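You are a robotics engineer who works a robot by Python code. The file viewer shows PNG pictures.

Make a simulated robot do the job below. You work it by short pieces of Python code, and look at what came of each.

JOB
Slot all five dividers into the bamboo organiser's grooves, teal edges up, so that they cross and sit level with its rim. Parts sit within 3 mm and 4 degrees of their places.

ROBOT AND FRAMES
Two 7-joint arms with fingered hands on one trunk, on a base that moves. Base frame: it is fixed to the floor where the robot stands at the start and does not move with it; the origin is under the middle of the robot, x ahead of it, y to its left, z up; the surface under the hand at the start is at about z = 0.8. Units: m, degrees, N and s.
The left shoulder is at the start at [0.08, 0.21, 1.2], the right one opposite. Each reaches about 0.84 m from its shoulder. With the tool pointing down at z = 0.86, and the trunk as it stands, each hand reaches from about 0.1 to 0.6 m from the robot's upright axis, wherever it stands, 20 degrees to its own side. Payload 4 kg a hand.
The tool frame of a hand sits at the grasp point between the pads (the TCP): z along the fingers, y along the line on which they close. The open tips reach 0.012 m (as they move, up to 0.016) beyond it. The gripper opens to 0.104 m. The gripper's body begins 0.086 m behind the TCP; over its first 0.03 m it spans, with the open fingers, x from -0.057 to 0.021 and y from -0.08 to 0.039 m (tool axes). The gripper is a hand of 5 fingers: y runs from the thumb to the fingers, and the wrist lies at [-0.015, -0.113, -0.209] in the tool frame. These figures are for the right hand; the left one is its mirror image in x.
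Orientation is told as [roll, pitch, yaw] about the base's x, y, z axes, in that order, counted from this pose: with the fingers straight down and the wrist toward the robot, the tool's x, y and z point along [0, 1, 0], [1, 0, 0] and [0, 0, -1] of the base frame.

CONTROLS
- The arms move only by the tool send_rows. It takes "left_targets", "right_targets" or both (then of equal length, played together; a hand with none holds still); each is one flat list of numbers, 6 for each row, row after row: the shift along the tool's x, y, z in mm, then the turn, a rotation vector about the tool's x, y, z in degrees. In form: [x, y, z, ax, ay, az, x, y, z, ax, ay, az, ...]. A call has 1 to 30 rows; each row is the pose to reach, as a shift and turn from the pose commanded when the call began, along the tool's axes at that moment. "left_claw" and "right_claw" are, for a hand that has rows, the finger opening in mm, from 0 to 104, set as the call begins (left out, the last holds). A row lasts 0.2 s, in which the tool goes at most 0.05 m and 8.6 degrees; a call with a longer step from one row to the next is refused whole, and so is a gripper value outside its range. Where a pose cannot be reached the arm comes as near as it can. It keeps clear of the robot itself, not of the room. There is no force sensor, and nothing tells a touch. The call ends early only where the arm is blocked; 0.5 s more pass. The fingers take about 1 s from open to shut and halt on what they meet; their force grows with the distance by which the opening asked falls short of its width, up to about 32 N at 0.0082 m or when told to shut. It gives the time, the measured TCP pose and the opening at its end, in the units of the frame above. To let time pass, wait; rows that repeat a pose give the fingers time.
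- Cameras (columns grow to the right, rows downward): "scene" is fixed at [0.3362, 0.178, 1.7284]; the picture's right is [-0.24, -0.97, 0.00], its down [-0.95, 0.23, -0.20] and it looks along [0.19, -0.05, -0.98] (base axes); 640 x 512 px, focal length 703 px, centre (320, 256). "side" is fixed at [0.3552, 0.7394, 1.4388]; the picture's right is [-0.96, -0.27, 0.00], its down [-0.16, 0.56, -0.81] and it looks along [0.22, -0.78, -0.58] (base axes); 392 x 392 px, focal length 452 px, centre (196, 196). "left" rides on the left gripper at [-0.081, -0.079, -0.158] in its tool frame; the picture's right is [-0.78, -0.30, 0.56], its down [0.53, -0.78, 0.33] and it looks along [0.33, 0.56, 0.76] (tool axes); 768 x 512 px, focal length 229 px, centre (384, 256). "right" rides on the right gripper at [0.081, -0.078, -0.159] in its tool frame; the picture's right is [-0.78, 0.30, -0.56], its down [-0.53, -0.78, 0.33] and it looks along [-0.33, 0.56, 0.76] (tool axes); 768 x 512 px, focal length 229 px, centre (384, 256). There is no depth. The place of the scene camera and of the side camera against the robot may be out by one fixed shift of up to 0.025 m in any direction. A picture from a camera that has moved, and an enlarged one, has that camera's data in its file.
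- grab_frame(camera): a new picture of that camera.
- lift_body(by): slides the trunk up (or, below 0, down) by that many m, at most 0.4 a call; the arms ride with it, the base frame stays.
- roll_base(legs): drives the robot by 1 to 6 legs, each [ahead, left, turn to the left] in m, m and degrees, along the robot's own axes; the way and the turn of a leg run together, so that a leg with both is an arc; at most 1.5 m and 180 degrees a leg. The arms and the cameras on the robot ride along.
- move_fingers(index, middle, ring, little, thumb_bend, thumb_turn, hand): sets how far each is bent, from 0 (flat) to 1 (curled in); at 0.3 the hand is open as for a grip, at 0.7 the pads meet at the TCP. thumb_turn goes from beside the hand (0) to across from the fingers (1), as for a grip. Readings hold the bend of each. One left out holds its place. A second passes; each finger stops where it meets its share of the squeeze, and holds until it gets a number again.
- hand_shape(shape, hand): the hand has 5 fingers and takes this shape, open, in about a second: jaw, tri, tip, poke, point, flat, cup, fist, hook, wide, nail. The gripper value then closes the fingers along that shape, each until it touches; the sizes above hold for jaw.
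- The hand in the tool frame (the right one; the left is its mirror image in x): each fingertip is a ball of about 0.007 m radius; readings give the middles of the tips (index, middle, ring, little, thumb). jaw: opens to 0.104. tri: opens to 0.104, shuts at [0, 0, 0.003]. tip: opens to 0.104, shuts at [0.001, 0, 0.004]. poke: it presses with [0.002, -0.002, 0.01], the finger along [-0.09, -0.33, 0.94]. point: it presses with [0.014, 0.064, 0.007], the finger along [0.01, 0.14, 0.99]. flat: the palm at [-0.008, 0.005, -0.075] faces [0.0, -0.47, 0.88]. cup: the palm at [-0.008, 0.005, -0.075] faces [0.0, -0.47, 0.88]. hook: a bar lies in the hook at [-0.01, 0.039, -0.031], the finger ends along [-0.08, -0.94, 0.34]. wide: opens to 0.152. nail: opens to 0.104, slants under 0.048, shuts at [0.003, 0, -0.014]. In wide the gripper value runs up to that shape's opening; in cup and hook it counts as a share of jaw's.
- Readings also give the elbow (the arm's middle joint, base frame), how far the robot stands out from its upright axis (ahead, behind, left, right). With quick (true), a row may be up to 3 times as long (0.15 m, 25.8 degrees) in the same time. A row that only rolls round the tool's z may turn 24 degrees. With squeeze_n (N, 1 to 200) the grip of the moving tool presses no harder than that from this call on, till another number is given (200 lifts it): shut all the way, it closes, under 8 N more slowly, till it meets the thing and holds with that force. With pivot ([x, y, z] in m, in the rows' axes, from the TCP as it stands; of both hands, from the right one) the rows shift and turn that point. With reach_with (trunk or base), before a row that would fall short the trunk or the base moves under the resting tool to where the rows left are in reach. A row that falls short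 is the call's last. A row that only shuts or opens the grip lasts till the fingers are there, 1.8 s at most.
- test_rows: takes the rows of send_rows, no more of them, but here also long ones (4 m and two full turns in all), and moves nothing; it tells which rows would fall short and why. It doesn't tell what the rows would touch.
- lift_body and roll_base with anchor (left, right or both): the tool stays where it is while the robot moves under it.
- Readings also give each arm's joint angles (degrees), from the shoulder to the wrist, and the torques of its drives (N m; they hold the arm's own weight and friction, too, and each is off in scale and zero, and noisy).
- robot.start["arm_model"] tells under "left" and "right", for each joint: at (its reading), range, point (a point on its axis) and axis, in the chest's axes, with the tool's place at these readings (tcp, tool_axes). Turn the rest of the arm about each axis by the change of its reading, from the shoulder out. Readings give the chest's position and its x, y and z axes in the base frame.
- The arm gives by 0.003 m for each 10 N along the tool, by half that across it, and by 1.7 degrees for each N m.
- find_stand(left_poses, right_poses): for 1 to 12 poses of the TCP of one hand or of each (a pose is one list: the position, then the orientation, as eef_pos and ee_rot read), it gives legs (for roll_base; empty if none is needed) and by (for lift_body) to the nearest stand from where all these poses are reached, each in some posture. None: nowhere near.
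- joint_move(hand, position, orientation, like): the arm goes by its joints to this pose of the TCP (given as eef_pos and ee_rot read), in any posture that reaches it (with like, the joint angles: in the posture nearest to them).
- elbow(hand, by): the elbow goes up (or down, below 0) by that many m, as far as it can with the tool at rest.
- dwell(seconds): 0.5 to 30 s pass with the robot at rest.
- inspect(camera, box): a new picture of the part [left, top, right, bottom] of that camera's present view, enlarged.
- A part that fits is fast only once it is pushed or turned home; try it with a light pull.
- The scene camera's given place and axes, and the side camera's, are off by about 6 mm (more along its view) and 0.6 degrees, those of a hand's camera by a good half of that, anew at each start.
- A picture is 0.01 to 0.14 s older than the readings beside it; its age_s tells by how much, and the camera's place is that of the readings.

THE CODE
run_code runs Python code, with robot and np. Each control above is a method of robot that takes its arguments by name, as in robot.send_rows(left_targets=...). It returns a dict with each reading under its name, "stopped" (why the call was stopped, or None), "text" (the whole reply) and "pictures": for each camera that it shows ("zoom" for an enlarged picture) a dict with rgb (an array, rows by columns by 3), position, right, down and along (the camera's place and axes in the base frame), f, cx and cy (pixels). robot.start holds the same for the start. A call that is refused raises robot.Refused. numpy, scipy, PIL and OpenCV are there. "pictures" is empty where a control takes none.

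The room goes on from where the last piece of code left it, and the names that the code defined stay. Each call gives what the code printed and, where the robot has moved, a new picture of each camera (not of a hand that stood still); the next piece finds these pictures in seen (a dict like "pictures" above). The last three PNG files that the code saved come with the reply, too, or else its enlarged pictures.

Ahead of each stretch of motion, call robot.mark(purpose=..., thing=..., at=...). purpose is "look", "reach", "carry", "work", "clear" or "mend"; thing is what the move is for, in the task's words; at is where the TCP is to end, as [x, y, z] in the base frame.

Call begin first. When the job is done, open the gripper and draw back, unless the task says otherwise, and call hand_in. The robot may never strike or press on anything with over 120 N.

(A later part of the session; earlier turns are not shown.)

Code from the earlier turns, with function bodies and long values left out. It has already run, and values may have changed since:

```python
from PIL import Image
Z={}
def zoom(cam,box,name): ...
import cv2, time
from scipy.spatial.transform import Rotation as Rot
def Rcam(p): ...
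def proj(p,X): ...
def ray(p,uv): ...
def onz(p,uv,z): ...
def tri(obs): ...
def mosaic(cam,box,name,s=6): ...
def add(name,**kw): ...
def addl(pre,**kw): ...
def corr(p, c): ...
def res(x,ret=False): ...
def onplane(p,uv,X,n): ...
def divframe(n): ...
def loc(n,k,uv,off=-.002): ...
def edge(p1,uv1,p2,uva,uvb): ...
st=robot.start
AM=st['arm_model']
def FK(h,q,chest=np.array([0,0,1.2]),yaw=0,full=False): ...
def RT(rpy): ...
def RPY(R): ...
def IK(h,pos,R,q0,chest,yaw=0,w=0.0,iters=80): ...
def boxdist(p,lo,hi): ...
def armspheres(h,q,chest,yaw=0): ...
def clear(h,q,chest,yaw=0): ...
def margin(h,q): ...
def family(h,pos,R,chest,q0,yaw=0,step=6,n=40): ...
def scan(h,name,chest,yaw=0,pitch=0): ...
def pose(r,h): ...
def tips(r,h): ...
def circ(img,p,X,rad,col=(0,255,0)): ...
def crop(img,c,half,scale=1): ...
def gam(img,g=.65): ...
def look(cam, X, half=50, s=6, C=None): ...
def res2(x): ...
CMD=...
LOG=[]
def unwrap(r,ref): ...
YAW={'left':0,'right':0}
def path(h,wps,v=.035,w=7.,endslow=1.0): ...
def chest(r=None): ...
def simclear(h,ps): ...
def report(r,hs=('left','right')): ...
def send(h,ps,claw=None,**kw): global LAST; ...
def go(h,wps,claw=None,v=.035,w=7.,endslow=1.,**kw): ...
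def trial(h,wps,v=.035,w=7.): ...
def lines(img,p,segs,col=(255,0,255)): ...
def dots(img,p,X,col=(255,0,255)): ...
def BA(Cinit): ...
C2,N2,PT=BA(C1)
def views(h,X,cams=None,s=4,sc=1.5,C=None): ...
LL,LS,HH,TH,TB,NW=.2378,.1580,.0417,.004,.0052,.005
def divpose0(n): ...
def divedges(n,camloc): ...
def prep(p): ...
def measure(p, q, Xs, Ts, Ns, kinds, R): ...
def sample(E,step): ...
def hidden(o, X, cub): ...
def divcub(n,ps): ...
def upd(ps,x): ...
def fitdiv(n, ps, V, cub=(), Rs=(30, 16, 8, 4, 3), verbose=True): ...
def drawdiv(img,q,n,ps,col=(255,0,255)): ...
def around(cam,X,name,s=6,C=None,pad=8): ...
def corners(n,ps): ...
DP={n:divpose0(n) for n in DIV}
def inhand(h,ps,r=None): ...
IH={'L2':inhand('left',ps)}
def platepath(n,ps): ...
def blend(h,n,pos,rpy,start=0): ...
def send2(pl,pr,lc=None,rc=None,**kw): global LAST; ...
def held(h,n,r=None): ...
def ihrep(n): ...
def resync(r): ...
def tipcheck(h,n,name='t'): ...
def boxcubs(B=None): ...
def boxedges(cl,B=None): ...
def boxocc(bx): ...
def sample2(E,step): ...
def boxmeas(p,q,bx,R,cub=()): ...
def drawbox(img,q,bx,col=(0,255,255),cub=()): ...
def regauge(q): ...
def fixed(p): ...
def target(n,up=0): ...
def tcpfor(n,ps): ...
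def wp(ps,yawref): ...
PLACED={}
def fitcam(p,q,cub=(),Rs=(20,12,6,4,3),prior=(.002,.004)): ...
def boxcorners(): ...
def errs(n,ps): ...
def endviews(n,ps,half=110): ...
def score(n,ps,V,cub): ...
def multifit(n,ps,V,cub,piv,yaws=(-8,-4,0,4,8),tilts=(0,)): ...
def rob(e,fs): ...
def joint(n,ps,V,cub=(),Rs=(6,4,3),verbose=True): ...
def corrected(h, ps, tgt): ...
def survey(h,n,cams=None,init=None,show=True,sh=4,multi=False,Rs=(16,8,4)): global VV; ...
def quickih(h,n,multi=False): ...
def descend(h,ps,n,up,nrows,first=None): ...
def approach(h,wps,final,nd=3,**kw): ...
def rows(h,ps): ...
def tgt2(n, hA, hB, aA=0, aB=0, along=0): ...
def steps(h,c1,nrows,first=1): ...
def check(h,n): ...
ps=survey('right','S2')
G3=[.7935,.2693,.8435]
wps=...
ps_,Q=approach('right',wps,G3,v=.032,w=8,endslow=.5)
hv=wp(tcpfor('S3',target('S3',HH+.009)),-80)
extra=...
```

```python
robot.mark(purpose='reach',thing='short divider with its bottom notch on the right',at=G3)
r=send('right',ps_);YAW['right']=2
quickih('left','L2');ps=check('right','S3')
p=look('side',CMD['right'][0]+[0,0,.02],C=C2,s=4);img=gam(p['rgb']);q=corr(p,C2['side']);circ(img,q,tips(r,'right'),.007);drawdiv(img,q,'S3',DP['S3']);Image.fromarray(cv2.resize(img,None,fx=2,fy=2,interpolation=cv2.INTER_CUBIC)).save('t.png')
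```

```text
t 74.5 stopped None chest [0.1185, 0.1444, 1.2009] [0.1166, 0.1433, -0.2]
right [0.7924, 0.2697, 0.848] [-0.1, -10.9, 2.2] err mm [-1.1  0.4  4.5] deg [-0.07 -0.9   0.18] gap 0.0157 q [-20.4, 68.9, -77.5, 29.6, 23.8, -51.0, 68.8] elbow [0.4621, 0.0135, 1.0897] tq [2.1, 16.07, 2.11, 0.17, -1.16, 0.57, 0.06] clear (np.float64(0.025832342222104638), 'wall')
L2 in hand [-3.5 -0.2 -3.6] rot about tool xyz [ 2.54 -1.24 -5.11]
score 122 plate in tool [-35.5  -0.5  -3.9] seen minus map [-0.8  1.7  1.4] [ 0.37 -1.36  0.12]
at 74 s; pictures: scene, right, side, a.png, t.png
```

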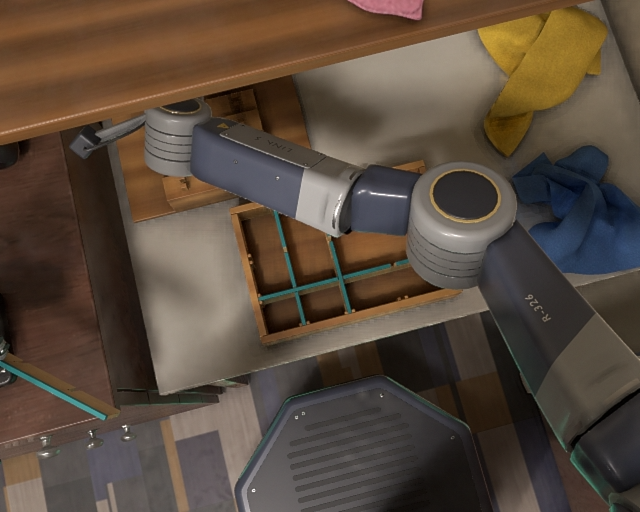

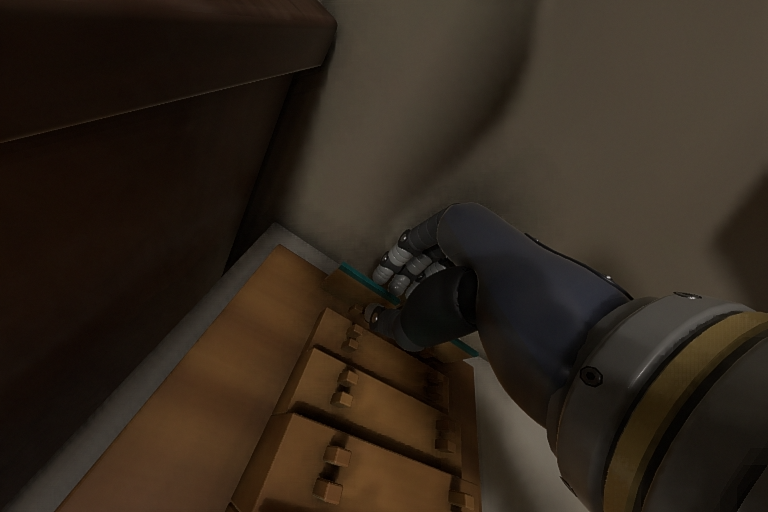

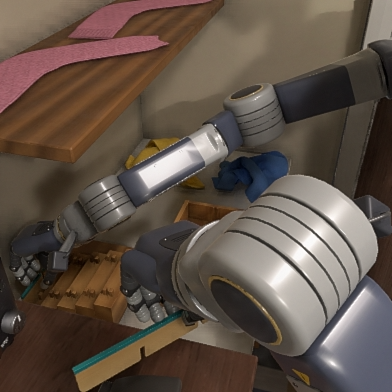

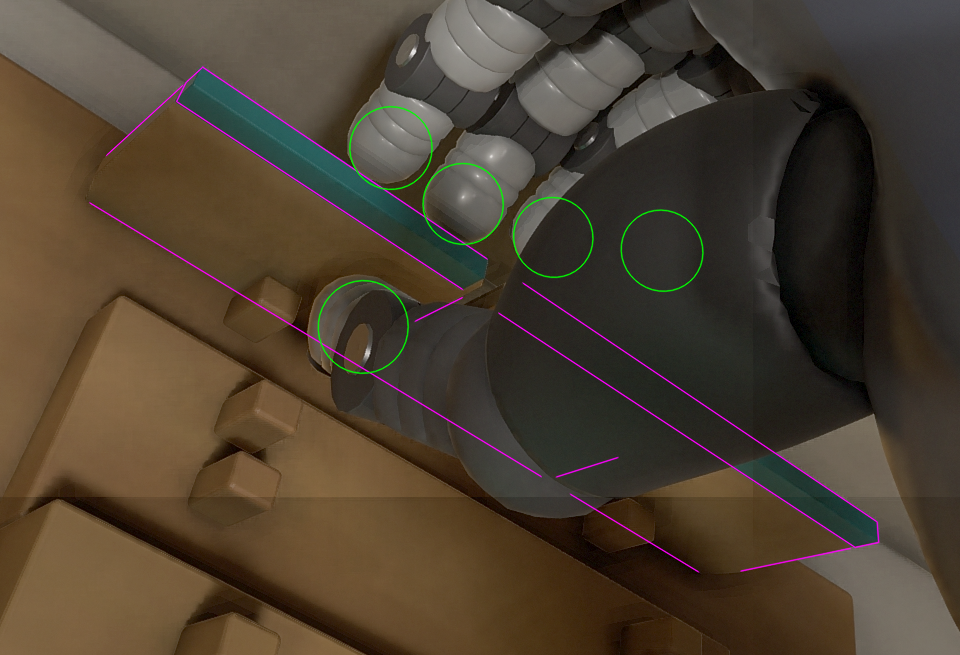

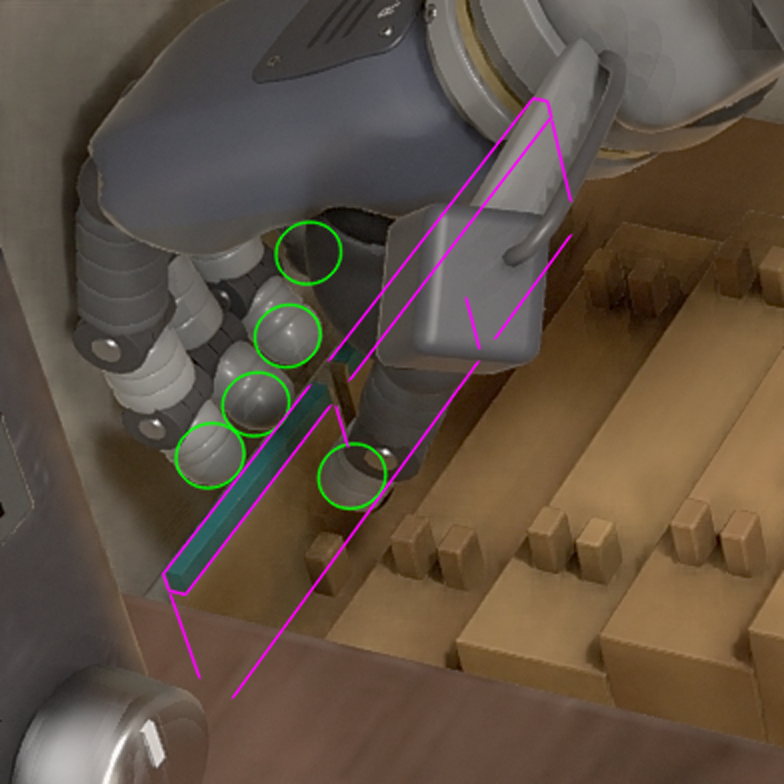

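```python
def linkframes(h,q,ch,yaw):
    m=AM[h];R=np.eye(3);t=np.zeros(3);F=[];Rz=Rot.from_euler('z',yaw,degrees=True).as_matrix()
    for i in range(7):
        a=np.array(m['axis'][i]);a=a/np.linalg.norm(a);p=np.array(m['point'][i]);Ri=Rot.from_rotvec(a*np.radians(q[i]-m['at'][i])).as_matrix();t=t+R@(p-Ri@p);R=R@Ri;F.append(Rz@R)
    return F
def regress(h,rr_):
    q=rr_[h+'_joint angles'];ch,yw=chest(rr_);p,Rt,pts,axs=FK(h,q,ch,yw,True);F=linkframes(h,q,ch,yw);Y=np.zeros((7,28));g=np.array([0,0,9.81])
    for j in range(7):
        for i in range(j,7):
            Y[j,4*i]=axs[j]@np.cross(pts[i]-pts[j],g)
            for k in range(3): Y[j,4*i+1+k]=axs[j]@np.cross(F[i][:,k],g)*.1
    return Y,np.cross(axs,p-pts),axs
free=[dict(st)]+[l[2] for l in LOG if l[2]['time_s'] not in(31.7,32.3,33.1,50.8,69.1,74.5)]
A_=np.vstack([regress('right',x)[0] for x in free]);b_=np.concatenate([x['right_joint torques'] for x in free])
th=np.linalg.solve(A_.T@A_+1e-3*np.eye(28),A_.T@b_);print('rms',(A_@th-b_).reshape(-1,7).std(0).round(2))
def force(rr_):
    Y,Jv,Jw=regress('right',rr_);e=np.array(rr_['right_joint torques'])-Y@th;W=1/np.array([.35,.5,.35,.35,.15,.12,.06])
    J=np.c_[Jv,Jw*.05];f=np.linalg.solve((J*W[:,None]).T@(J*W[:,None])+np.eye(6)/15**2,(J*W[:,None]).T@(-e*W));return e.round(2),f[:3].round(1),(f[3:]*.05).round(2)
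for l in LOG:
    if l[2]['time_s'] in(32.3,33.1,50.8,57.8,69.1,74.5): print(l[2]['time_s'],force(l[2]))
print(r['right_fingertips'],r['right_bend'])
q=corr(p,C2['side']);qa=corr(Z['a'],C2['right'])
print('index DIP hub',tri([(q,(150/2,428/2)),(qa,(408,49))]))
print('index PIP hub on plane y',onplane(q,(105/2,349/2),np.array([0,.288,0]),np.array([0,1.,0])))
a=mosaic('left',[330,130,450,270],'t',s=6)
```

```text
rms [0.25 0.29 0.13 0.21 0.07 0.05 0.03]
32.3 (array([-0.56, -3.21, -0.39, -2.83, -0.95, -0.26, -0.01]), array([-0.8, -1.7,  9.3]), array([ 0.26, -0.25, -0.11]))
33.1 (array([-0.33, -0.33,  0.17,  0.31,  0.05, -0.1 ,  0.06]), array([ 1.9,  0.4, -0.4]), array([-0.06,  0.26,  0.2 ]))
50.8 (array([-0.36, -1.17, -1.04, -0.75, -0.43,  0.64, -0.11]), array([-1.6, -1.6,  6.1]), array([ 0.14, -0.3 , -0.09]))
57.8 (array([-0.44,  0.43,  0.22, -0.16,  0.12,  0.08, -0.04]), array([-1.7, -1.7, -0.3]), array([ 0.27, -0.46,  0.07]))
69.1 (array([-0.5 , -0.64, -2.81, -1.5 , -0.65, -0.41, -0.06]), array([-1.1, -1.2,  8.5]), array([ 0.15, -0.29, -0.17]))
74.5 (array([ 2.1 ,  0.  , -0.52, -1.98, -0.44,  0.2 ,  0.07]), array([-7.5, -0.8,  3.9]), array([ 0.03, -0.08,  0.06]))
[[0.0061, 0.0148, 0.004], [-0.0109, 0.0135, 0.0045], [-0.0281, 0.0152, 0.0003], [-0.0427, 0.0177, -0.0116], [0.0008, -0.016, 0.0026]] [0.63, 0.65, 0.64, 0.64, 0.63, 1.0]
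index DIP hub (array([0.8099266 , 0.28778979, 0.86575989]), [0.00035669814740335354, 0.00035669814740316267])
index PIP hub on plane y [0.81471963 0.288      0.88874147]
at 74 s; pictures: t.png
```

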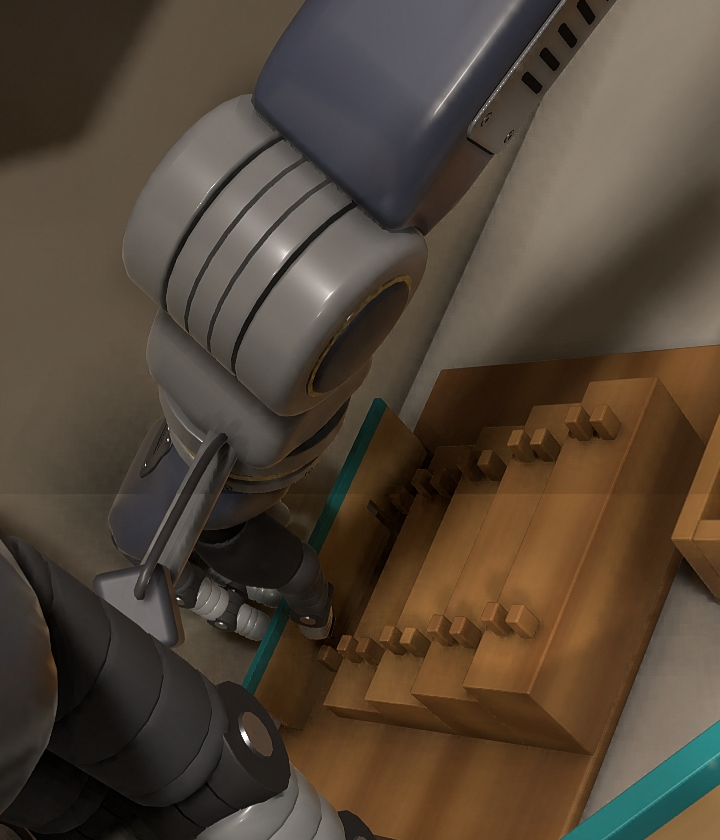

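```python
robot.mark(purpose='mend',thing='knuckle off the wall, at the last short divider',at=[.793,.2693,.8445])
c=(np.array([.7928,.2693,.8432]),RT([0,-14,2]))
r=send('right',steps('right',c,2,2),claw=12)
print(force(r),r['right_fingertips'])
ps=check('right','S3')
```

```text
t 75.4 stopped None chest [0.1202, 0.1454, 1.1998] [0.1168, 0.1433, -0.2]
right [0.793, 0.2684, 0.8453] [0.1, -14.2, 1.8] err mm [ 0.2 -0.9  2.1] deg [ 0.1  -0.2  -0.18] gap 0.0106 q [-18.9, 67.6, -79.7, 33.1, 18.6, -51.1, 74.5] elbow [0.4662, 0.0011, 1.0844] tq [-0.16, 15.99, 2.82, 1.71, -0.69, 0.38, -0.06] clear (np.float64(0.02993719468201807), 'wall')
(array([-0.16,  0.25, -0.06, -0.38,  0.09,  0.09, -0.04]), array([-2.6, -1.8,  0.8]), array([ 0.26, -0.38,  0.12])) [[0.0052, 0.0136, 0.0044], [-0.0105, 0.0128, 0.0035], [-0.0278, 0.0128, -0.0005], [-0.0427, 0.015, -0.0125], [0.0003, -0.0139, 0.0027]]
score 141 plate in tool [-35.7   2.9  -5.4] seen minus map [2.3 0.3 0.7] [0.19 5.1  0.12]
at 75 s; pictures: scene, right, side, a.png
```

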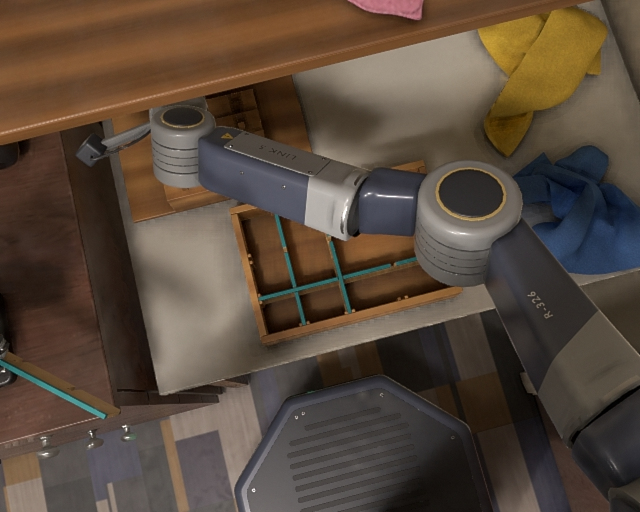

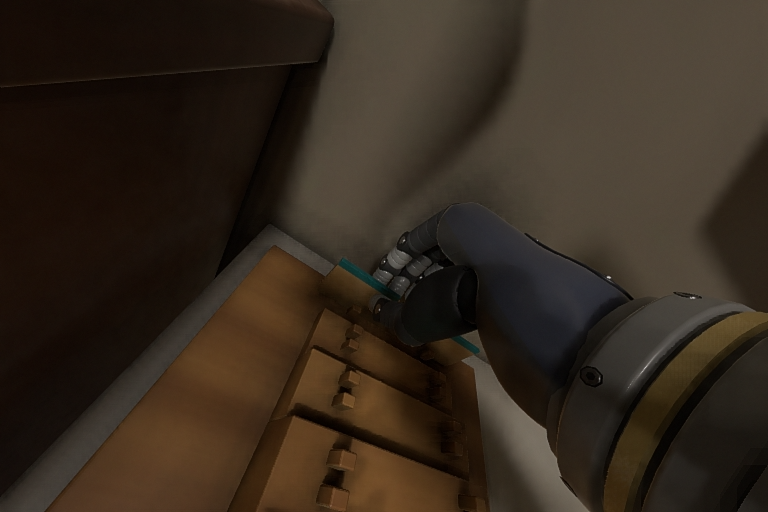

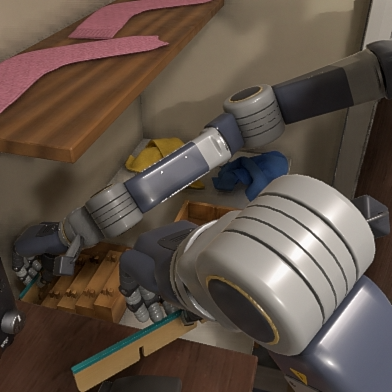

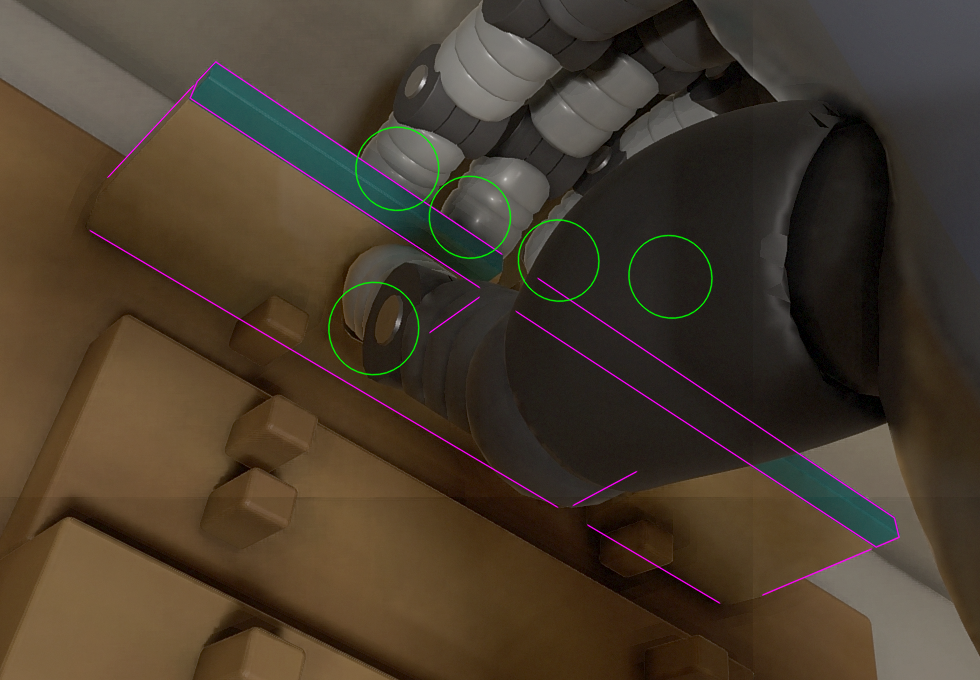

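```python
robot.mark(purpose='reach',thing='short divider with its bottom notch on the right',at=[.793,.269,.845])
r=send('right',[CMD['right']],claw=0,squeeze_n=15)
print(force(r),r['right_fingertips'])
ps=check('right','S3');IH['S3']=inhand('right',ps);ihrep('S3')
IH['S3']=(np.array([-.036,-.005,-.006]),Rot.from_rotvec(np.radians([2.6,0,9])).as_matrix()@np.diag([-1,1,-1.]))
hv=wp(tcpfor('S3',target('S3',HH+.012)),-80);print(hv)
c0=CMD['right'][0];Rc=CMD['right'][1]
wps=[(c0+[-.001,0,.027],[0,-14,2]),([.765,.26,.905],[0,-14,0]),([.68,.20,.932],[0,-13,-20]),(hv[0]+[.022,.025,.024],hv[1]+[0,-3,14]),hv]
ps_,Q=path('right',wps,v=.028,w=7.5)
ps_=[(c0+[0,0,.005],Rc),(c0+[-.0005,0,.016],Rc)]+ps_[1:]
print(len(ps_));print(simclear('right',ps_))
print(robot.test_rows(right_targets=rows('right',ps_))['text'])
for c_ in platepath('S3',ps_): print(c_[[1,3]].round(3).tolist())
```

```text
t 76.9 stopped None chest [0.1202, 0.1456, 1.1998] [0.1166, 0.1433, -0.2]
right [0.7931, 0.2675, 0.8455] [0.0, -13.9, 2.0] err mm [ 0.3 -1.8  2.3] deg [-0.   0.1  0. ] gap 0.0 q [-18.8, 67.7, -79.5, 33.0, 19.0, -50.9, 74.0] elbow [0.4662, 0.0011, 1.0844] tq [0.87, 17.5, 3.09, 1.56, -0.99, 0.4, 0.03] clear (np.float64(0.02875653411542835), 'wall')
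(array([ 0.87,  1.74,  0.21, -0.54, -0.22,  0.1 ,  0.05]), array([-3. , -0.2, -1.4]), array([ 0.01, -0.35,  0.  ])) [[0.0064, 0.0075, 0.0043], [-0.0107, 0.0075, 0.0038], [-0.0281, 0.0058, 0.0007], [-0.0431, 0.0042, -0.0119], [0.0004, -0.0072, 0.0039]]
score 172 plate in tool [-34.2  -0.1  -8.2] seen minus map [-1.2  0.7  3. ] [ 0.64 -1.37 -0.86]
S3 in hand [-34.2  -0.1  -8.2] rot about tool xyz [13.11  0.12  2.89]
(array([0.55506452, 0.04573142, 0.89900403]), array([ -0.20395768,  -2.58931235, -80.77384776]))
18
([(28, 'wall', 30, np.float64(0.0)), (29, 'wall', 32, np.float64(0.0)), (30, 'wall', 35, np.float64(0.0)), (43, 'bracket2', 44, np.float64(0.0)), (49, 'bracket2', 45, np.float64(0.0)), (48, 'bracket2', 36, np.float64(0.0)), (48, 'bracket2', 28, np.float64(0.0)), (51, 'bracket2', 19, np.float64(0.0)), (54, 'bracket2', 12, np.float64(0.0)), (54, 'bracket2', 4, np.float64(0.0)), (52, 'bracket2', 0, np.float64(9.7)), (54, 'bracket2', 0, np.float64(21.1)), (63, 'shelf', 0, np.float64(0.0)), (58, 'shelf', 2, np.float64(0.0)), (56, 'shelf', 3, np.float64(0.0)), (55, 'shelf', 5, np.float64(0.0)), (54, 'shelf', 7, np.float64(0.0)), (54, 'shelf', 9, np.float64(0.0))], array([   5.2921804 ,   91.18373377, -111.75226524,   86.48801531,   80.45870722, -106.17186473,  161.53810773]))
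every row is in reach
right fingertips at the last pose, as now bent (base frame): [[0.562, 0.039, 0.896], [0.546, 0.037, 0.896], [0.528, 0.035, 0.899], [0.513, 0.035, 0.912], [0.553, 0.052, 0.896]]
[[0.805, 0.312, 0.815], [0.787, 0.155, 0.809]]
[[0.805, 0.312, 0.826], [0.786, 0.155, 0.82]]
[[0.803, 0.312, 0.841], [0.785, 0.155, 0.836]]
[[0.788, 0.306, 0.864], [0.766, 0.15, 0.858]]
[[0.768, 0.296, 0.878], [0.739, 0.14, 0.873]]
[[0.749, 0.28, 0.888], [0.708, 0.128, 0.883]]
[[0.73, 0.262, 0.895], [0.674, 0.114, 0.889]]
[[0.712, 0.241, 0.898], [0.641, 0.101, 0.893]]
[[0.695, 0.218, 0.898], [0.608, 0.087, 0.893]]
[[0.68, 0.193, 0.897], [0.577, 0.074, 0.893]]
[[0.666, 0.167, 0.896], [0.548, 0.062, 0.892]]
[[0.653, 0.141, 0.894], [0.522, 0.053, 0.891]]
[[0.64, 0.116, 0.892], [0.498, 0.046, 0.89]]
[[0.627, 0.092, 0.89], [0.477, 0.041, 0.888]]
[[0.615, 0.072, 0.885], [0.46, 0.04, 0.884]]
[[0.605, 0.056, 0.875], [0.447, 0.042, 0.875]]
[[0.599, 0.048, 0.866], [0.441, 0.044, 0.866]]
[[0.598, 0.045, 0.863], [0.44, 0.045, 0.863]]
at 77 s; pictures: scene, right, side, a.png
```

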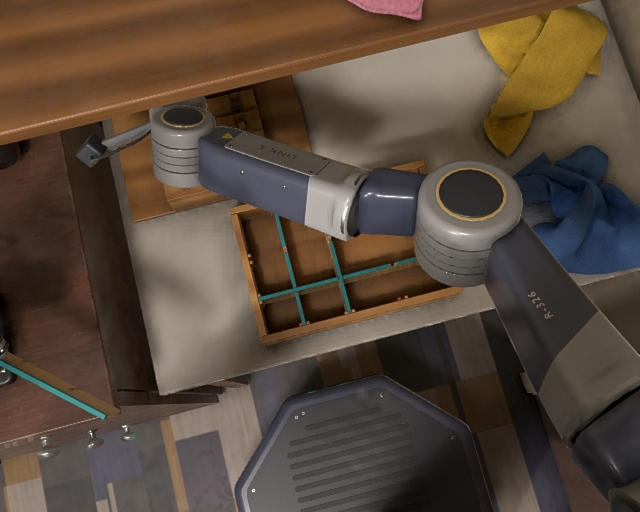

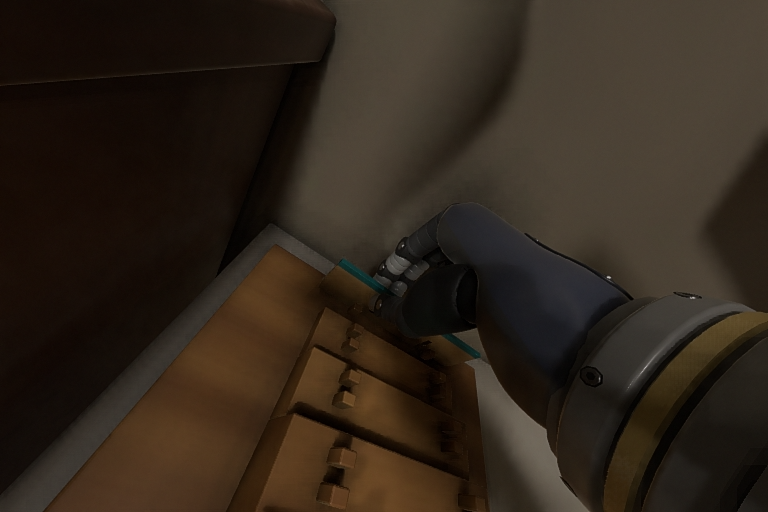

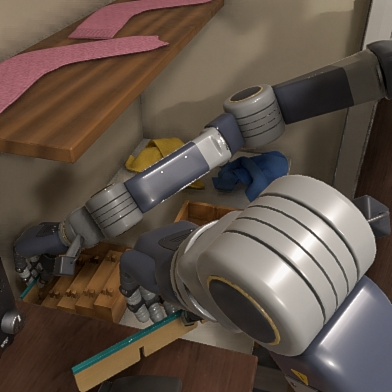

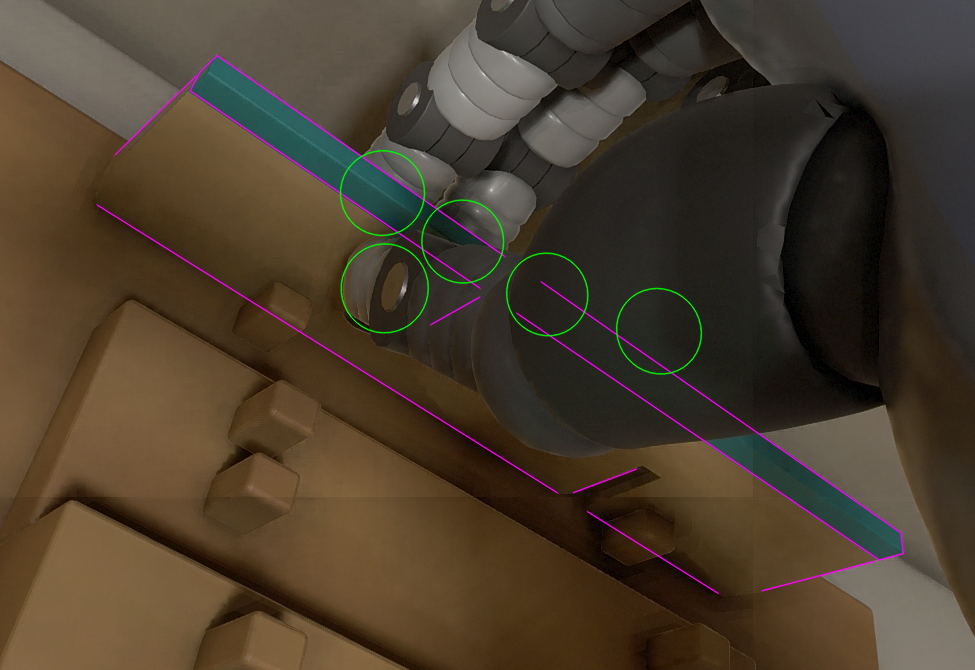

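```python
ch,yw=chest()
for nm,(p_,a_) in dict(mid=([.62,.13,.925],[0,-10,-50]),mid2=([.60,.10,.92],[0,-3,-50]),hover=hv,seat=(hv[0]-[0,0,.054],hv[1])).items():
    for dz in(0,.08):
        fam=family('right',np.array(p_),RT(a_),ch+[0,0,dz],np.array([5,91,-111,86,80,-106,161.]),yw,step=8,n=45)
        fam=sorted(fam,key=lambda q:q[2])
        print(nm,dz,[(FK('right',q,ch+[0,0,dz],yw,True)[2][3].round(2).tolist(),int(q[5]),int(q[6]),int(margin('right',q))) for q in fam[::max(1,len(fam)//5)]])
def mk(wps):
    ps_,Q=path('right',wps,v=.028,w=7.5);return [(c0+[0,0,.005],Rc),(c0+[-.0005,0,.016],Rc)]+ps_[1:]
for mid in [([.68,.19,.925],[0,-6,-15]),([.66,.17,.925],[0,-4,-12])]:
    wps=[(c0+[-.001,0,.027],[0,-14,2]),([.765,.26,.903],[0,-13,1]),mid,(hv[0]+[.015,.015,.018],hv[1]+[0,1,22]),hv]
    ps_=mk(wps);o,q=simclear('right',ps_);print(len(ps_),[(a,c,float(d)) for a,b,c,d in o],q.round())
```

```text
mid 0 [([0.46, 0.03, 1.32], -80, 139, 2), ([0.47, 0.0, 1.3], -86, 139, 12), ([0.49, -0.02, 1.27], -93, 138, 21), ([0.49, -0.04, 1.24], -99, 136, 15), ([0.5, -0.05, 1.2], -105, 133, 9), ([0.5, -0.06, 1.16], -111, 129, 3)]
mid 0.08 [([0.47, 0.04, 1.33], -78, 143, 2), ([0.48, -0.06, 1.18], -106, 129, 8), ([0.39, -0.04, 1.05], -112, 100, 2), ([0.3, 0.04, 1.02], -101, 81, 13), ([0.23, 0.14, 1.07], -79, 72, 30), ([0.23, 0.23, 1.21], -51, 82, 27)]
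mid2 0 [([0.45, -0.01, 1.35], -71, 139, 1), ([0.47, -0.03, 1.32], -78, 140, 11), ([0.48, -0.06, 1.29], -85, 139, 17), ([0.49, -0.08, 1.26], -92, 138, 22), ([0.5, -0.1, 1.22], -99, 135, 15), ([0.49, -0.11, 1.18], -106, 131, 8), ([0.49, -0.11, 1.14], -112, 127, 2)]
mid2 0.08 [([0.48, 0.0, 1.36], -69, 146, 0), ([0.48, -0.11, 1.2], -102, 131, 12), ([0.39, -0.08, 1.05], -113, 100, 1), ([0.3, 0.0, 1.01], -105, 78, 9), ([0.23, 0.1, 1.03], -87, 64, 27), ([0.22, 0.22, 1.18], -53, 63, 24)]
hover 0 [([0.46, -0.02, 1.33], -78, 158, 1), ([0.48, -0.05, 1.31], -85, 160, 10), ([0.49, -0.08, 1.28], -92, 162, 9), ([0.49, -0.1, 1.24], -100, 162, 9), ([0.49, -0.12, 1.21], -107, 161, 7)]
hover 0.08 [([0.49, -0.02, 1.34], -78, 163, 3), ([0.5, -0.05, 1.31], -85, 164, 7), ([0.5, -0.08, 1.28], -92, 164, 7), ([0.49, -0.1, 1.24], -99, 162, 9), ([0.48, -0.11, 1.21], -106, 159, 8), ([0.47, -0.12, 1.17], -112, 156, 2)]
seat 0 [([0.48, -0.02, 1.28], -78, 162, 2), ([0.49, -0.05, 1.26], -85, 163, 8), ([0.5, -0.08, 1.23], -92, 163, 8), ([0.5, -0.1, 1.19], -99, 162, 9), ([0.49, -0.12, 1.15], -106, 160, 8), ([0.48, -0.13, 1.11], -113, 157, 1)]
seat 0.08 [([0.49, -0.01, 1.29], -74, 164, 1), ([0.5, -0.05, 1.25], -85, 164, 7), ([0.49, -0.09, 1.21], -95, 162, 9), ([0.47, -0.11, 1.16], -103, 157, 11), ([0.44, -0.12, 1.11], -110, 150, 4)]
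20 [(28, 30, 0.0), (29, 32, 0.0), (30, 35, 0.0), (43, 43, 0.0), (48, 47, 0.0), (44, 39, 0.0), (40, 32, 0.0), (40, 26, 0.0), (44, 19, 0.0), (50, 14, 0.0), (58, 8, 0.0), (69, 3, 0.0), (74, 0, 2.8), (76, 0, 0.0), (76, 2, 0.0), (68, 3, 0.0), (64, 3, 0.0), (60, 5, 0.0), (56, 6, 0.0), (54, 8, 0.0)] [   6.   90. -111.   86.   79. -107.  161.]
21 [(28, 30, 0.0), (29, 32, 0.0), (30, 35, 0.0), (42, 43, 0.0), (48, 47, 0.0), (46, 41, 0.0), (41, 35, 0.0), (41, 29, 0.0), (45, 24, 0.0), (54, 19, 0.0), (65, 13, 0.0), (74, 7, 0.0), (76, 2, 0.0), (76, 0, 1.3), (76, 1, 0.0), (75, 2, 0.0), (68, 3, 0.0), (64, 4, 0.0), (60, 5, 0.0), (56, 6, 0.0), (54, 8, 0.0)] [   6.   90. -111.   86.   80. -107.  161.]
at 77 s; pictures: none, as the robot has not moved
```

```python
print(robot.test_rows(right_targets=rows('right',ps_))['text'][:80])
print([c_[[1,3]].round(3).tolist() for c_ in platepath('S3',ps_)][2:12])
robot.mark(purpose='carry',thing='short divider with its bottom notch on the right',at=[.555,.0457,.845])
r=send('right',ps_);YAW['right']=-81
quickih('left','L2')
ps=survey('right','S3',multi=True)
```

```text
every row is in reach
right fingertips at the last pose, as now bent (base frame
[[[0.804, 0.312, 0.84], [0.785, 0.155, 0.834]], [[0.789, 0.307, 0.861], [0.769, 0.15, 0.856]], [[0.767, 0.297, 0.874], [0.744, 0.14, 0.869]], [[0.746, 0.281, 0.88], [0.718, 0.125, 0.876]], [[0.726, 0.263, 0.884], [0.692, 0.109, 0.881]], [[0.707, 0.244, 0.887], [0.666, 0.091, 0.885]], [[0.689, 0.224, 0.889], [0.639, 0.074, 0.888]], [[0.672, 0.204, 0.889], [0.612, 0.058, 0.888]], [[0.658, 0.182, 0.889], [0.583, 0.042, 0.888]], [[0.645, 0.159, 0.888], [0.554, 0.029, 0.888]]]
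t 82.2 stopped None chest [0.1209, 0.1434, 1.2011] [0.1167, 0.1433, -0.2]
right [0.5547, 0.0454, 0.8999] [-0.2, -2.4, -80.9] err mm [-0.4 -0.3  0.9] deg [ 0.19  0.03 -0.13] gap 0.0006 q [8.0, 83.3, -102.8, 87.1, 71.0, -114.2, 160.0] elbow [0.4916, -0.1277, 1.1705] tq [-0.27, 11.34, 4.38, 0.49, -0.33, -0.79, 0.04] clear (np.float64(0.06236268708328983), 'shelf')
L2 in hand [-6.  -0.2 -4.3] rot about tool xyz [ 1.65 -2.35 -5.37]
right box pts 260 med 0.4 inl 0.93 corr [ 0.4 -1.6  1.8] [ 0.02 -0.14 -0.02]
scene box pts 354 med 0.39 inl 0.95 corr [2.  0.5 0. ] [ 0.04 -0.1  -0.06]
   box shift px 3.0
left box pts 336 med 0.19 inl 0.98 corr [ 0.7 -0.3  1.4] [ 0.03 -0.04 -0.02]
S3 pts [196, 90, 240] med 0.35 inl 0.99
[('right', 257, 0.39, 196, 0.33, [0.2, -0.0, 0.0]), ('scene', 367, 0.38, 88, 0.36, [0.0, -0.0, -0.0]), ('left', 336, 0.22, 240, 0.39, [-0.1, -0.3, -0.2])]
S3 [along, across, height over rim] end A bottom [-0.27 -0.65 13.24] top [-1.5   1.35 54.88] | end B bottom [-0.35 -2.68 17.99] top [-1.58 -0.68 59.62] | rot [-2.74 -1.7  -0.78]
S3 in hand [-34.1  -4.5  -8.6] rot about tool xyz [ 5.28 -1.49  9.61]
at 82 s; pictures: scene, right, side, ends.png
```

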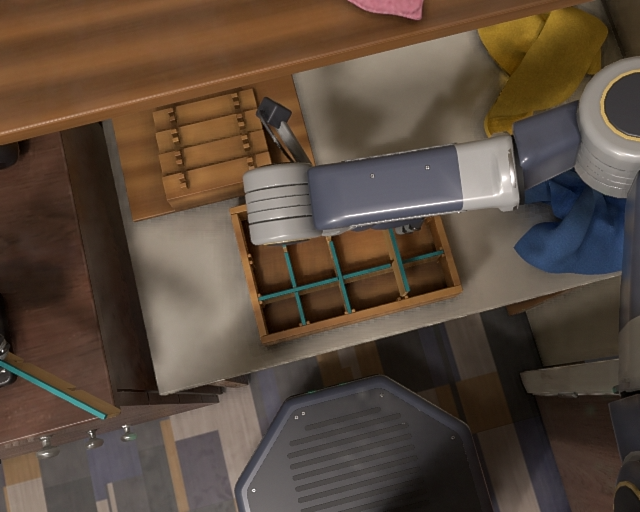

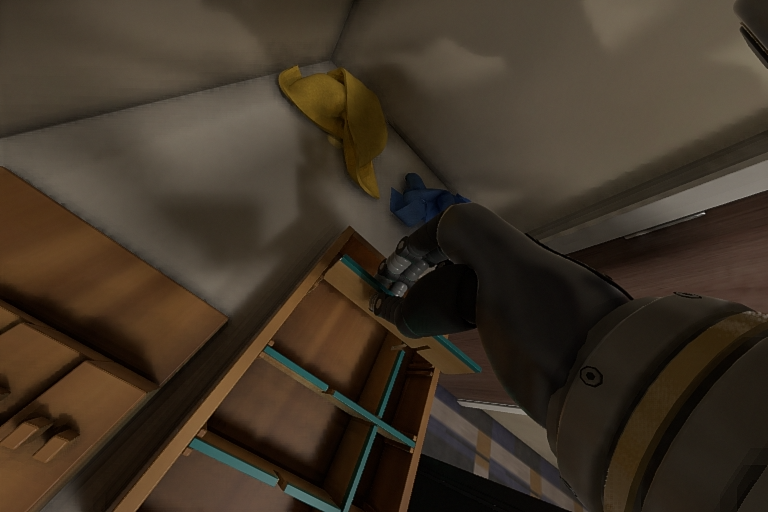

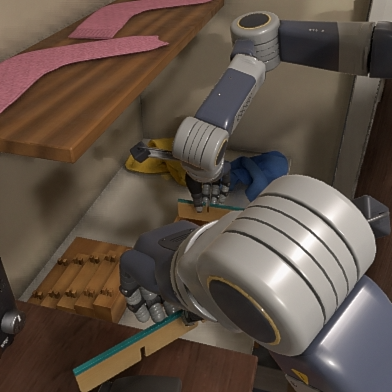

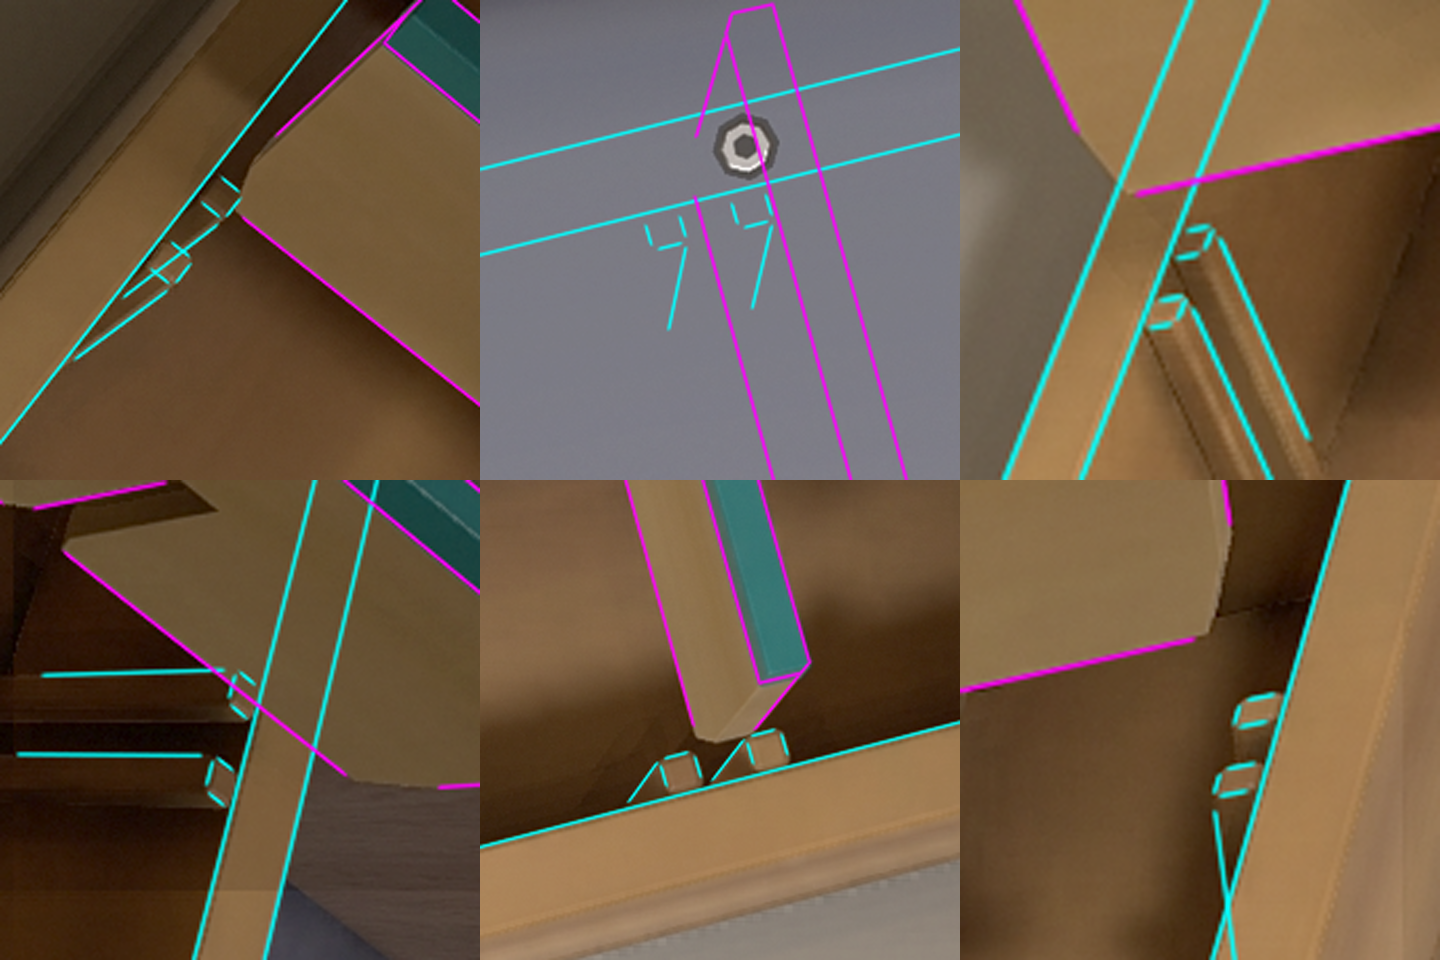

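```python
r=send('right',steps('right',corrected('right',ps,tgt2('S3',3,5.5,along=.1)),3,2))
ps=survey('right','S3',multi=True)
```

```text
t 83.3 stopped None chest [0.12, 0.1437, 1.1991] [0.1167, 0.1433, -0.2]
right [0.5544, 0.0446, 0.8893] [0.5, -5.5, -79.9] err mm [ 0.2 -1.5  1.1] deg [-0.02 -0.37  0.13] gap 0.0006 q [4.5, 86.4, -109.7, 86.0, 74.5, -110.6, 162.5] elbow [0.4949, -0.1115, 1.19] tq [-0.3, 11.68, 4.25, 0.46, -0.22, -0.84, 0.03] clear (np.float64(0.05901216866642728), 'shelf')
right box pts 241 med 0.32 inl 0.95 corr [ 2.  -0.7  0.5] [-0.05 -0.14 -0.09]
scene box pts 322 med 0.37 inl 0.94 corr [1.5 0.9 0.1] [ 0.06 -0.06 -0.05]
   box shift px 3.0
left box pts 397 med 0.21 inl 0.97 corr [ 0.5 -0.1  1.2] [ 0.02 -0.05 -0.04]
S3 pts [201, 100, 238] med 0.34 inl 0.96
[('right', 242, 0.36, 201, 0.24, [0.3, -0.1, 0.0]), ('scene', 319, 0.37, 107, 0.48, [-0.0, -0.0, 0.0]), ('left', 395, 0.22, 238, 0.4, [-0.0, -0.1, -0.0])]
S3 [along, across, height over rim] end A bottom [0.11 0.62 2.58] top [-0.31  0.51 44.27] | end B bottom [0.1  1.18 4.16] top [-0.31  1.07 45.86] | rot [ 0.14 -0.57  0.2 ]
S3 in hand [-34.8  -5.3  -7.8] rot about tool xyz [ 5.36 -1.55  9.66]
at 83 s; pictures: scene, right, side, ends.png
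```

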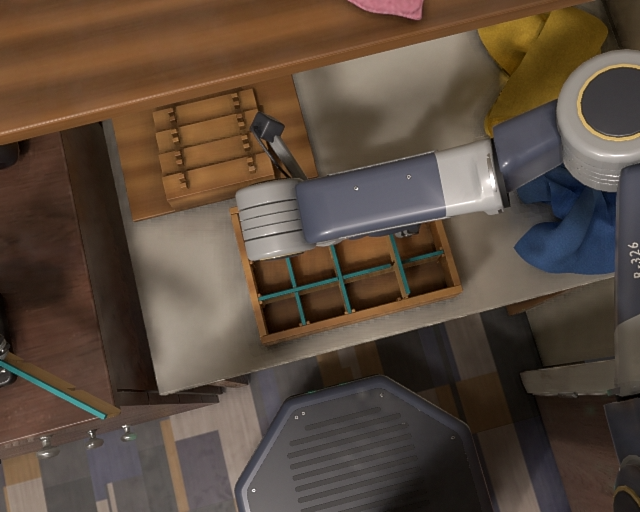

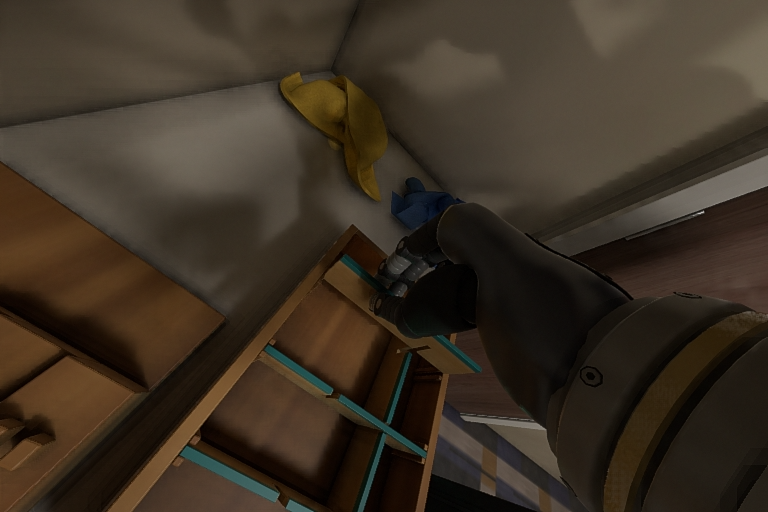

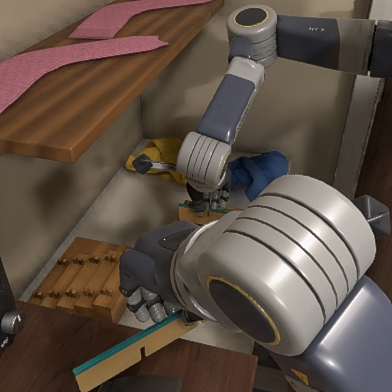

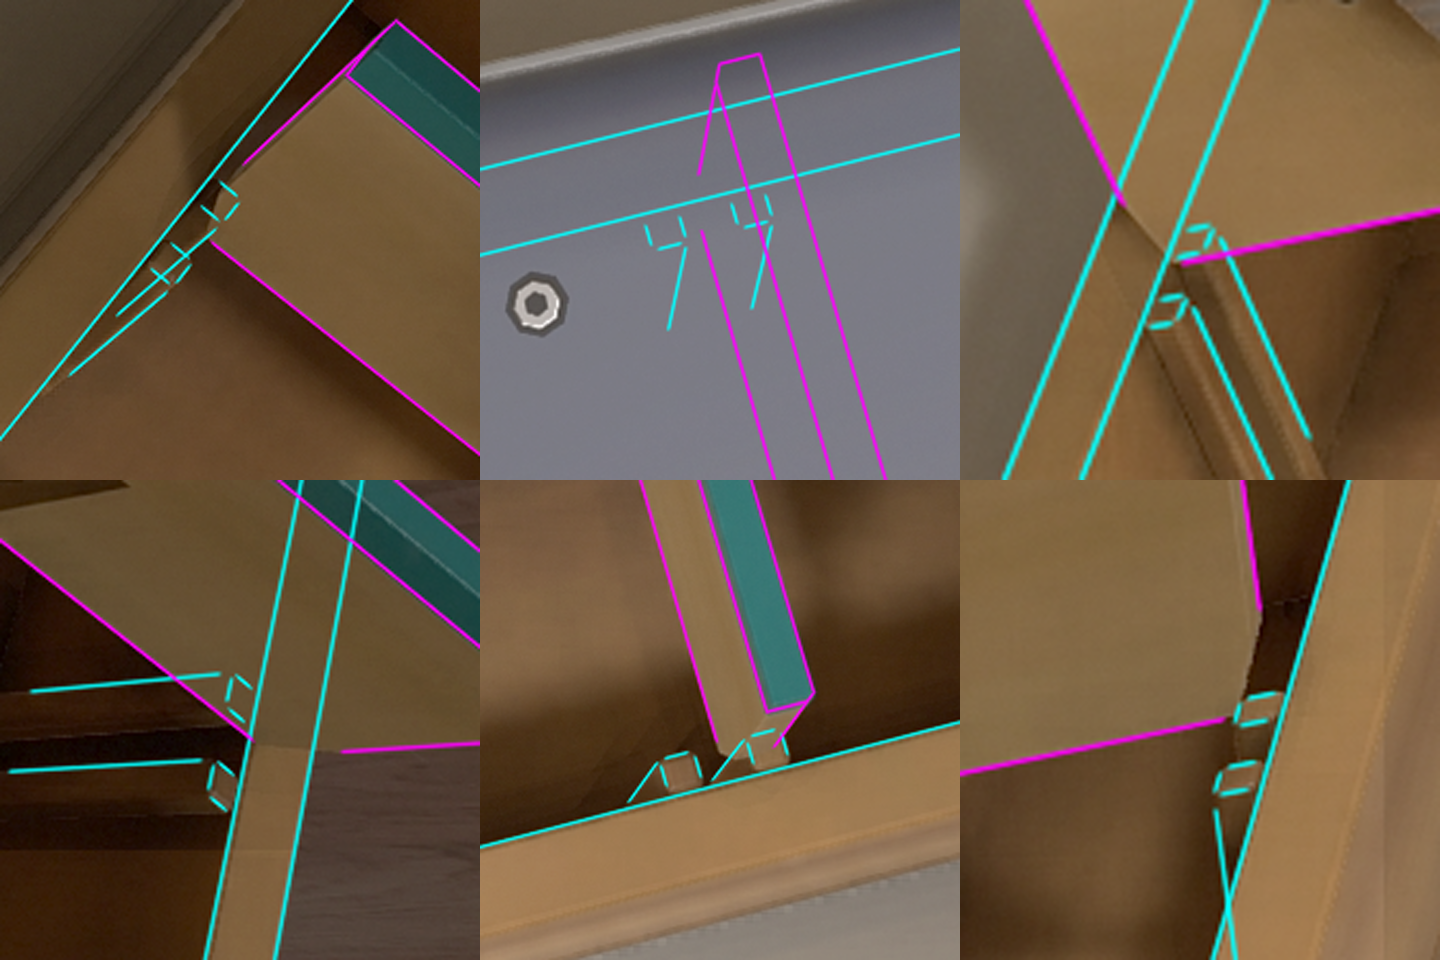

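```python
r=send('right',steps('right',corrected('right',ps,tgt2('S3',.8,2,along=0)),2,1))
ps=survey('right','S3',multi=True)
```

```text
t 84.1 stopped None chest [0.1199, 0.1439, 1.1987] [0.1167, 0.1433, -0.2]
right [0.5542, 0.0445, 0.8862] [0.5, -5.5, -79.9] err mm [-0.  -2.3 -0.1] deg [-0.16 -0.23  0.34] gap 0.0006 q [3.5, 88.6, -112.5, 85.8, 77.4, -108.0, 163.1] elbow [0.4982, -0.104, 1.201] tq [-0.27, 11.6, 4.3, -0.29, -0.21, -0.92, 0.04] clear (np.float64(0.057520888835485576), 'shelf')
right box pts 238 med 0.33 inl 0.94 corr [-0.6 -2.6  1.6] [-0.   -0.16 -0.1 ]
scene box pts 324 med 0.36 inl 0.94 corr [1.5 0.9 0.1] [ 0.06 -0.07 -0.06]
   box shift px 3.0
left box pts 395 med 0.19 inl 0.98 corr [ 0.5 -0.4  1.2] [ 0.04 -0.03 -0.02]
S3 pts [201, 99, 237] med 0.34 inl 0.97
[('right', 238, 0.37, 200, 0.24, [0.2, -0.1, 0.0]), ('scene', 325, 0.35, 102, 0.4, [-0.0, -0.0, -0.0]), ('left', 398, 0.19, 237, 0.44, [0.1, -0.1, -0.0])]
S3 [along, across, height over rim] end A bottom [-0.62  0.68  1.13] top [-1.02  0.55 42.83] | end B bottom [-0.63  1.33  2.65] top [-1.03  1.21 44.35] | rot [ 0.17 -0.55  0.24]
S3 in hand [-33.9  -5.   -9.4] rot about tool xyz [ 5.32 -1.53  9.63]
at 84 s; pictures: scene, side, ends.png
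```

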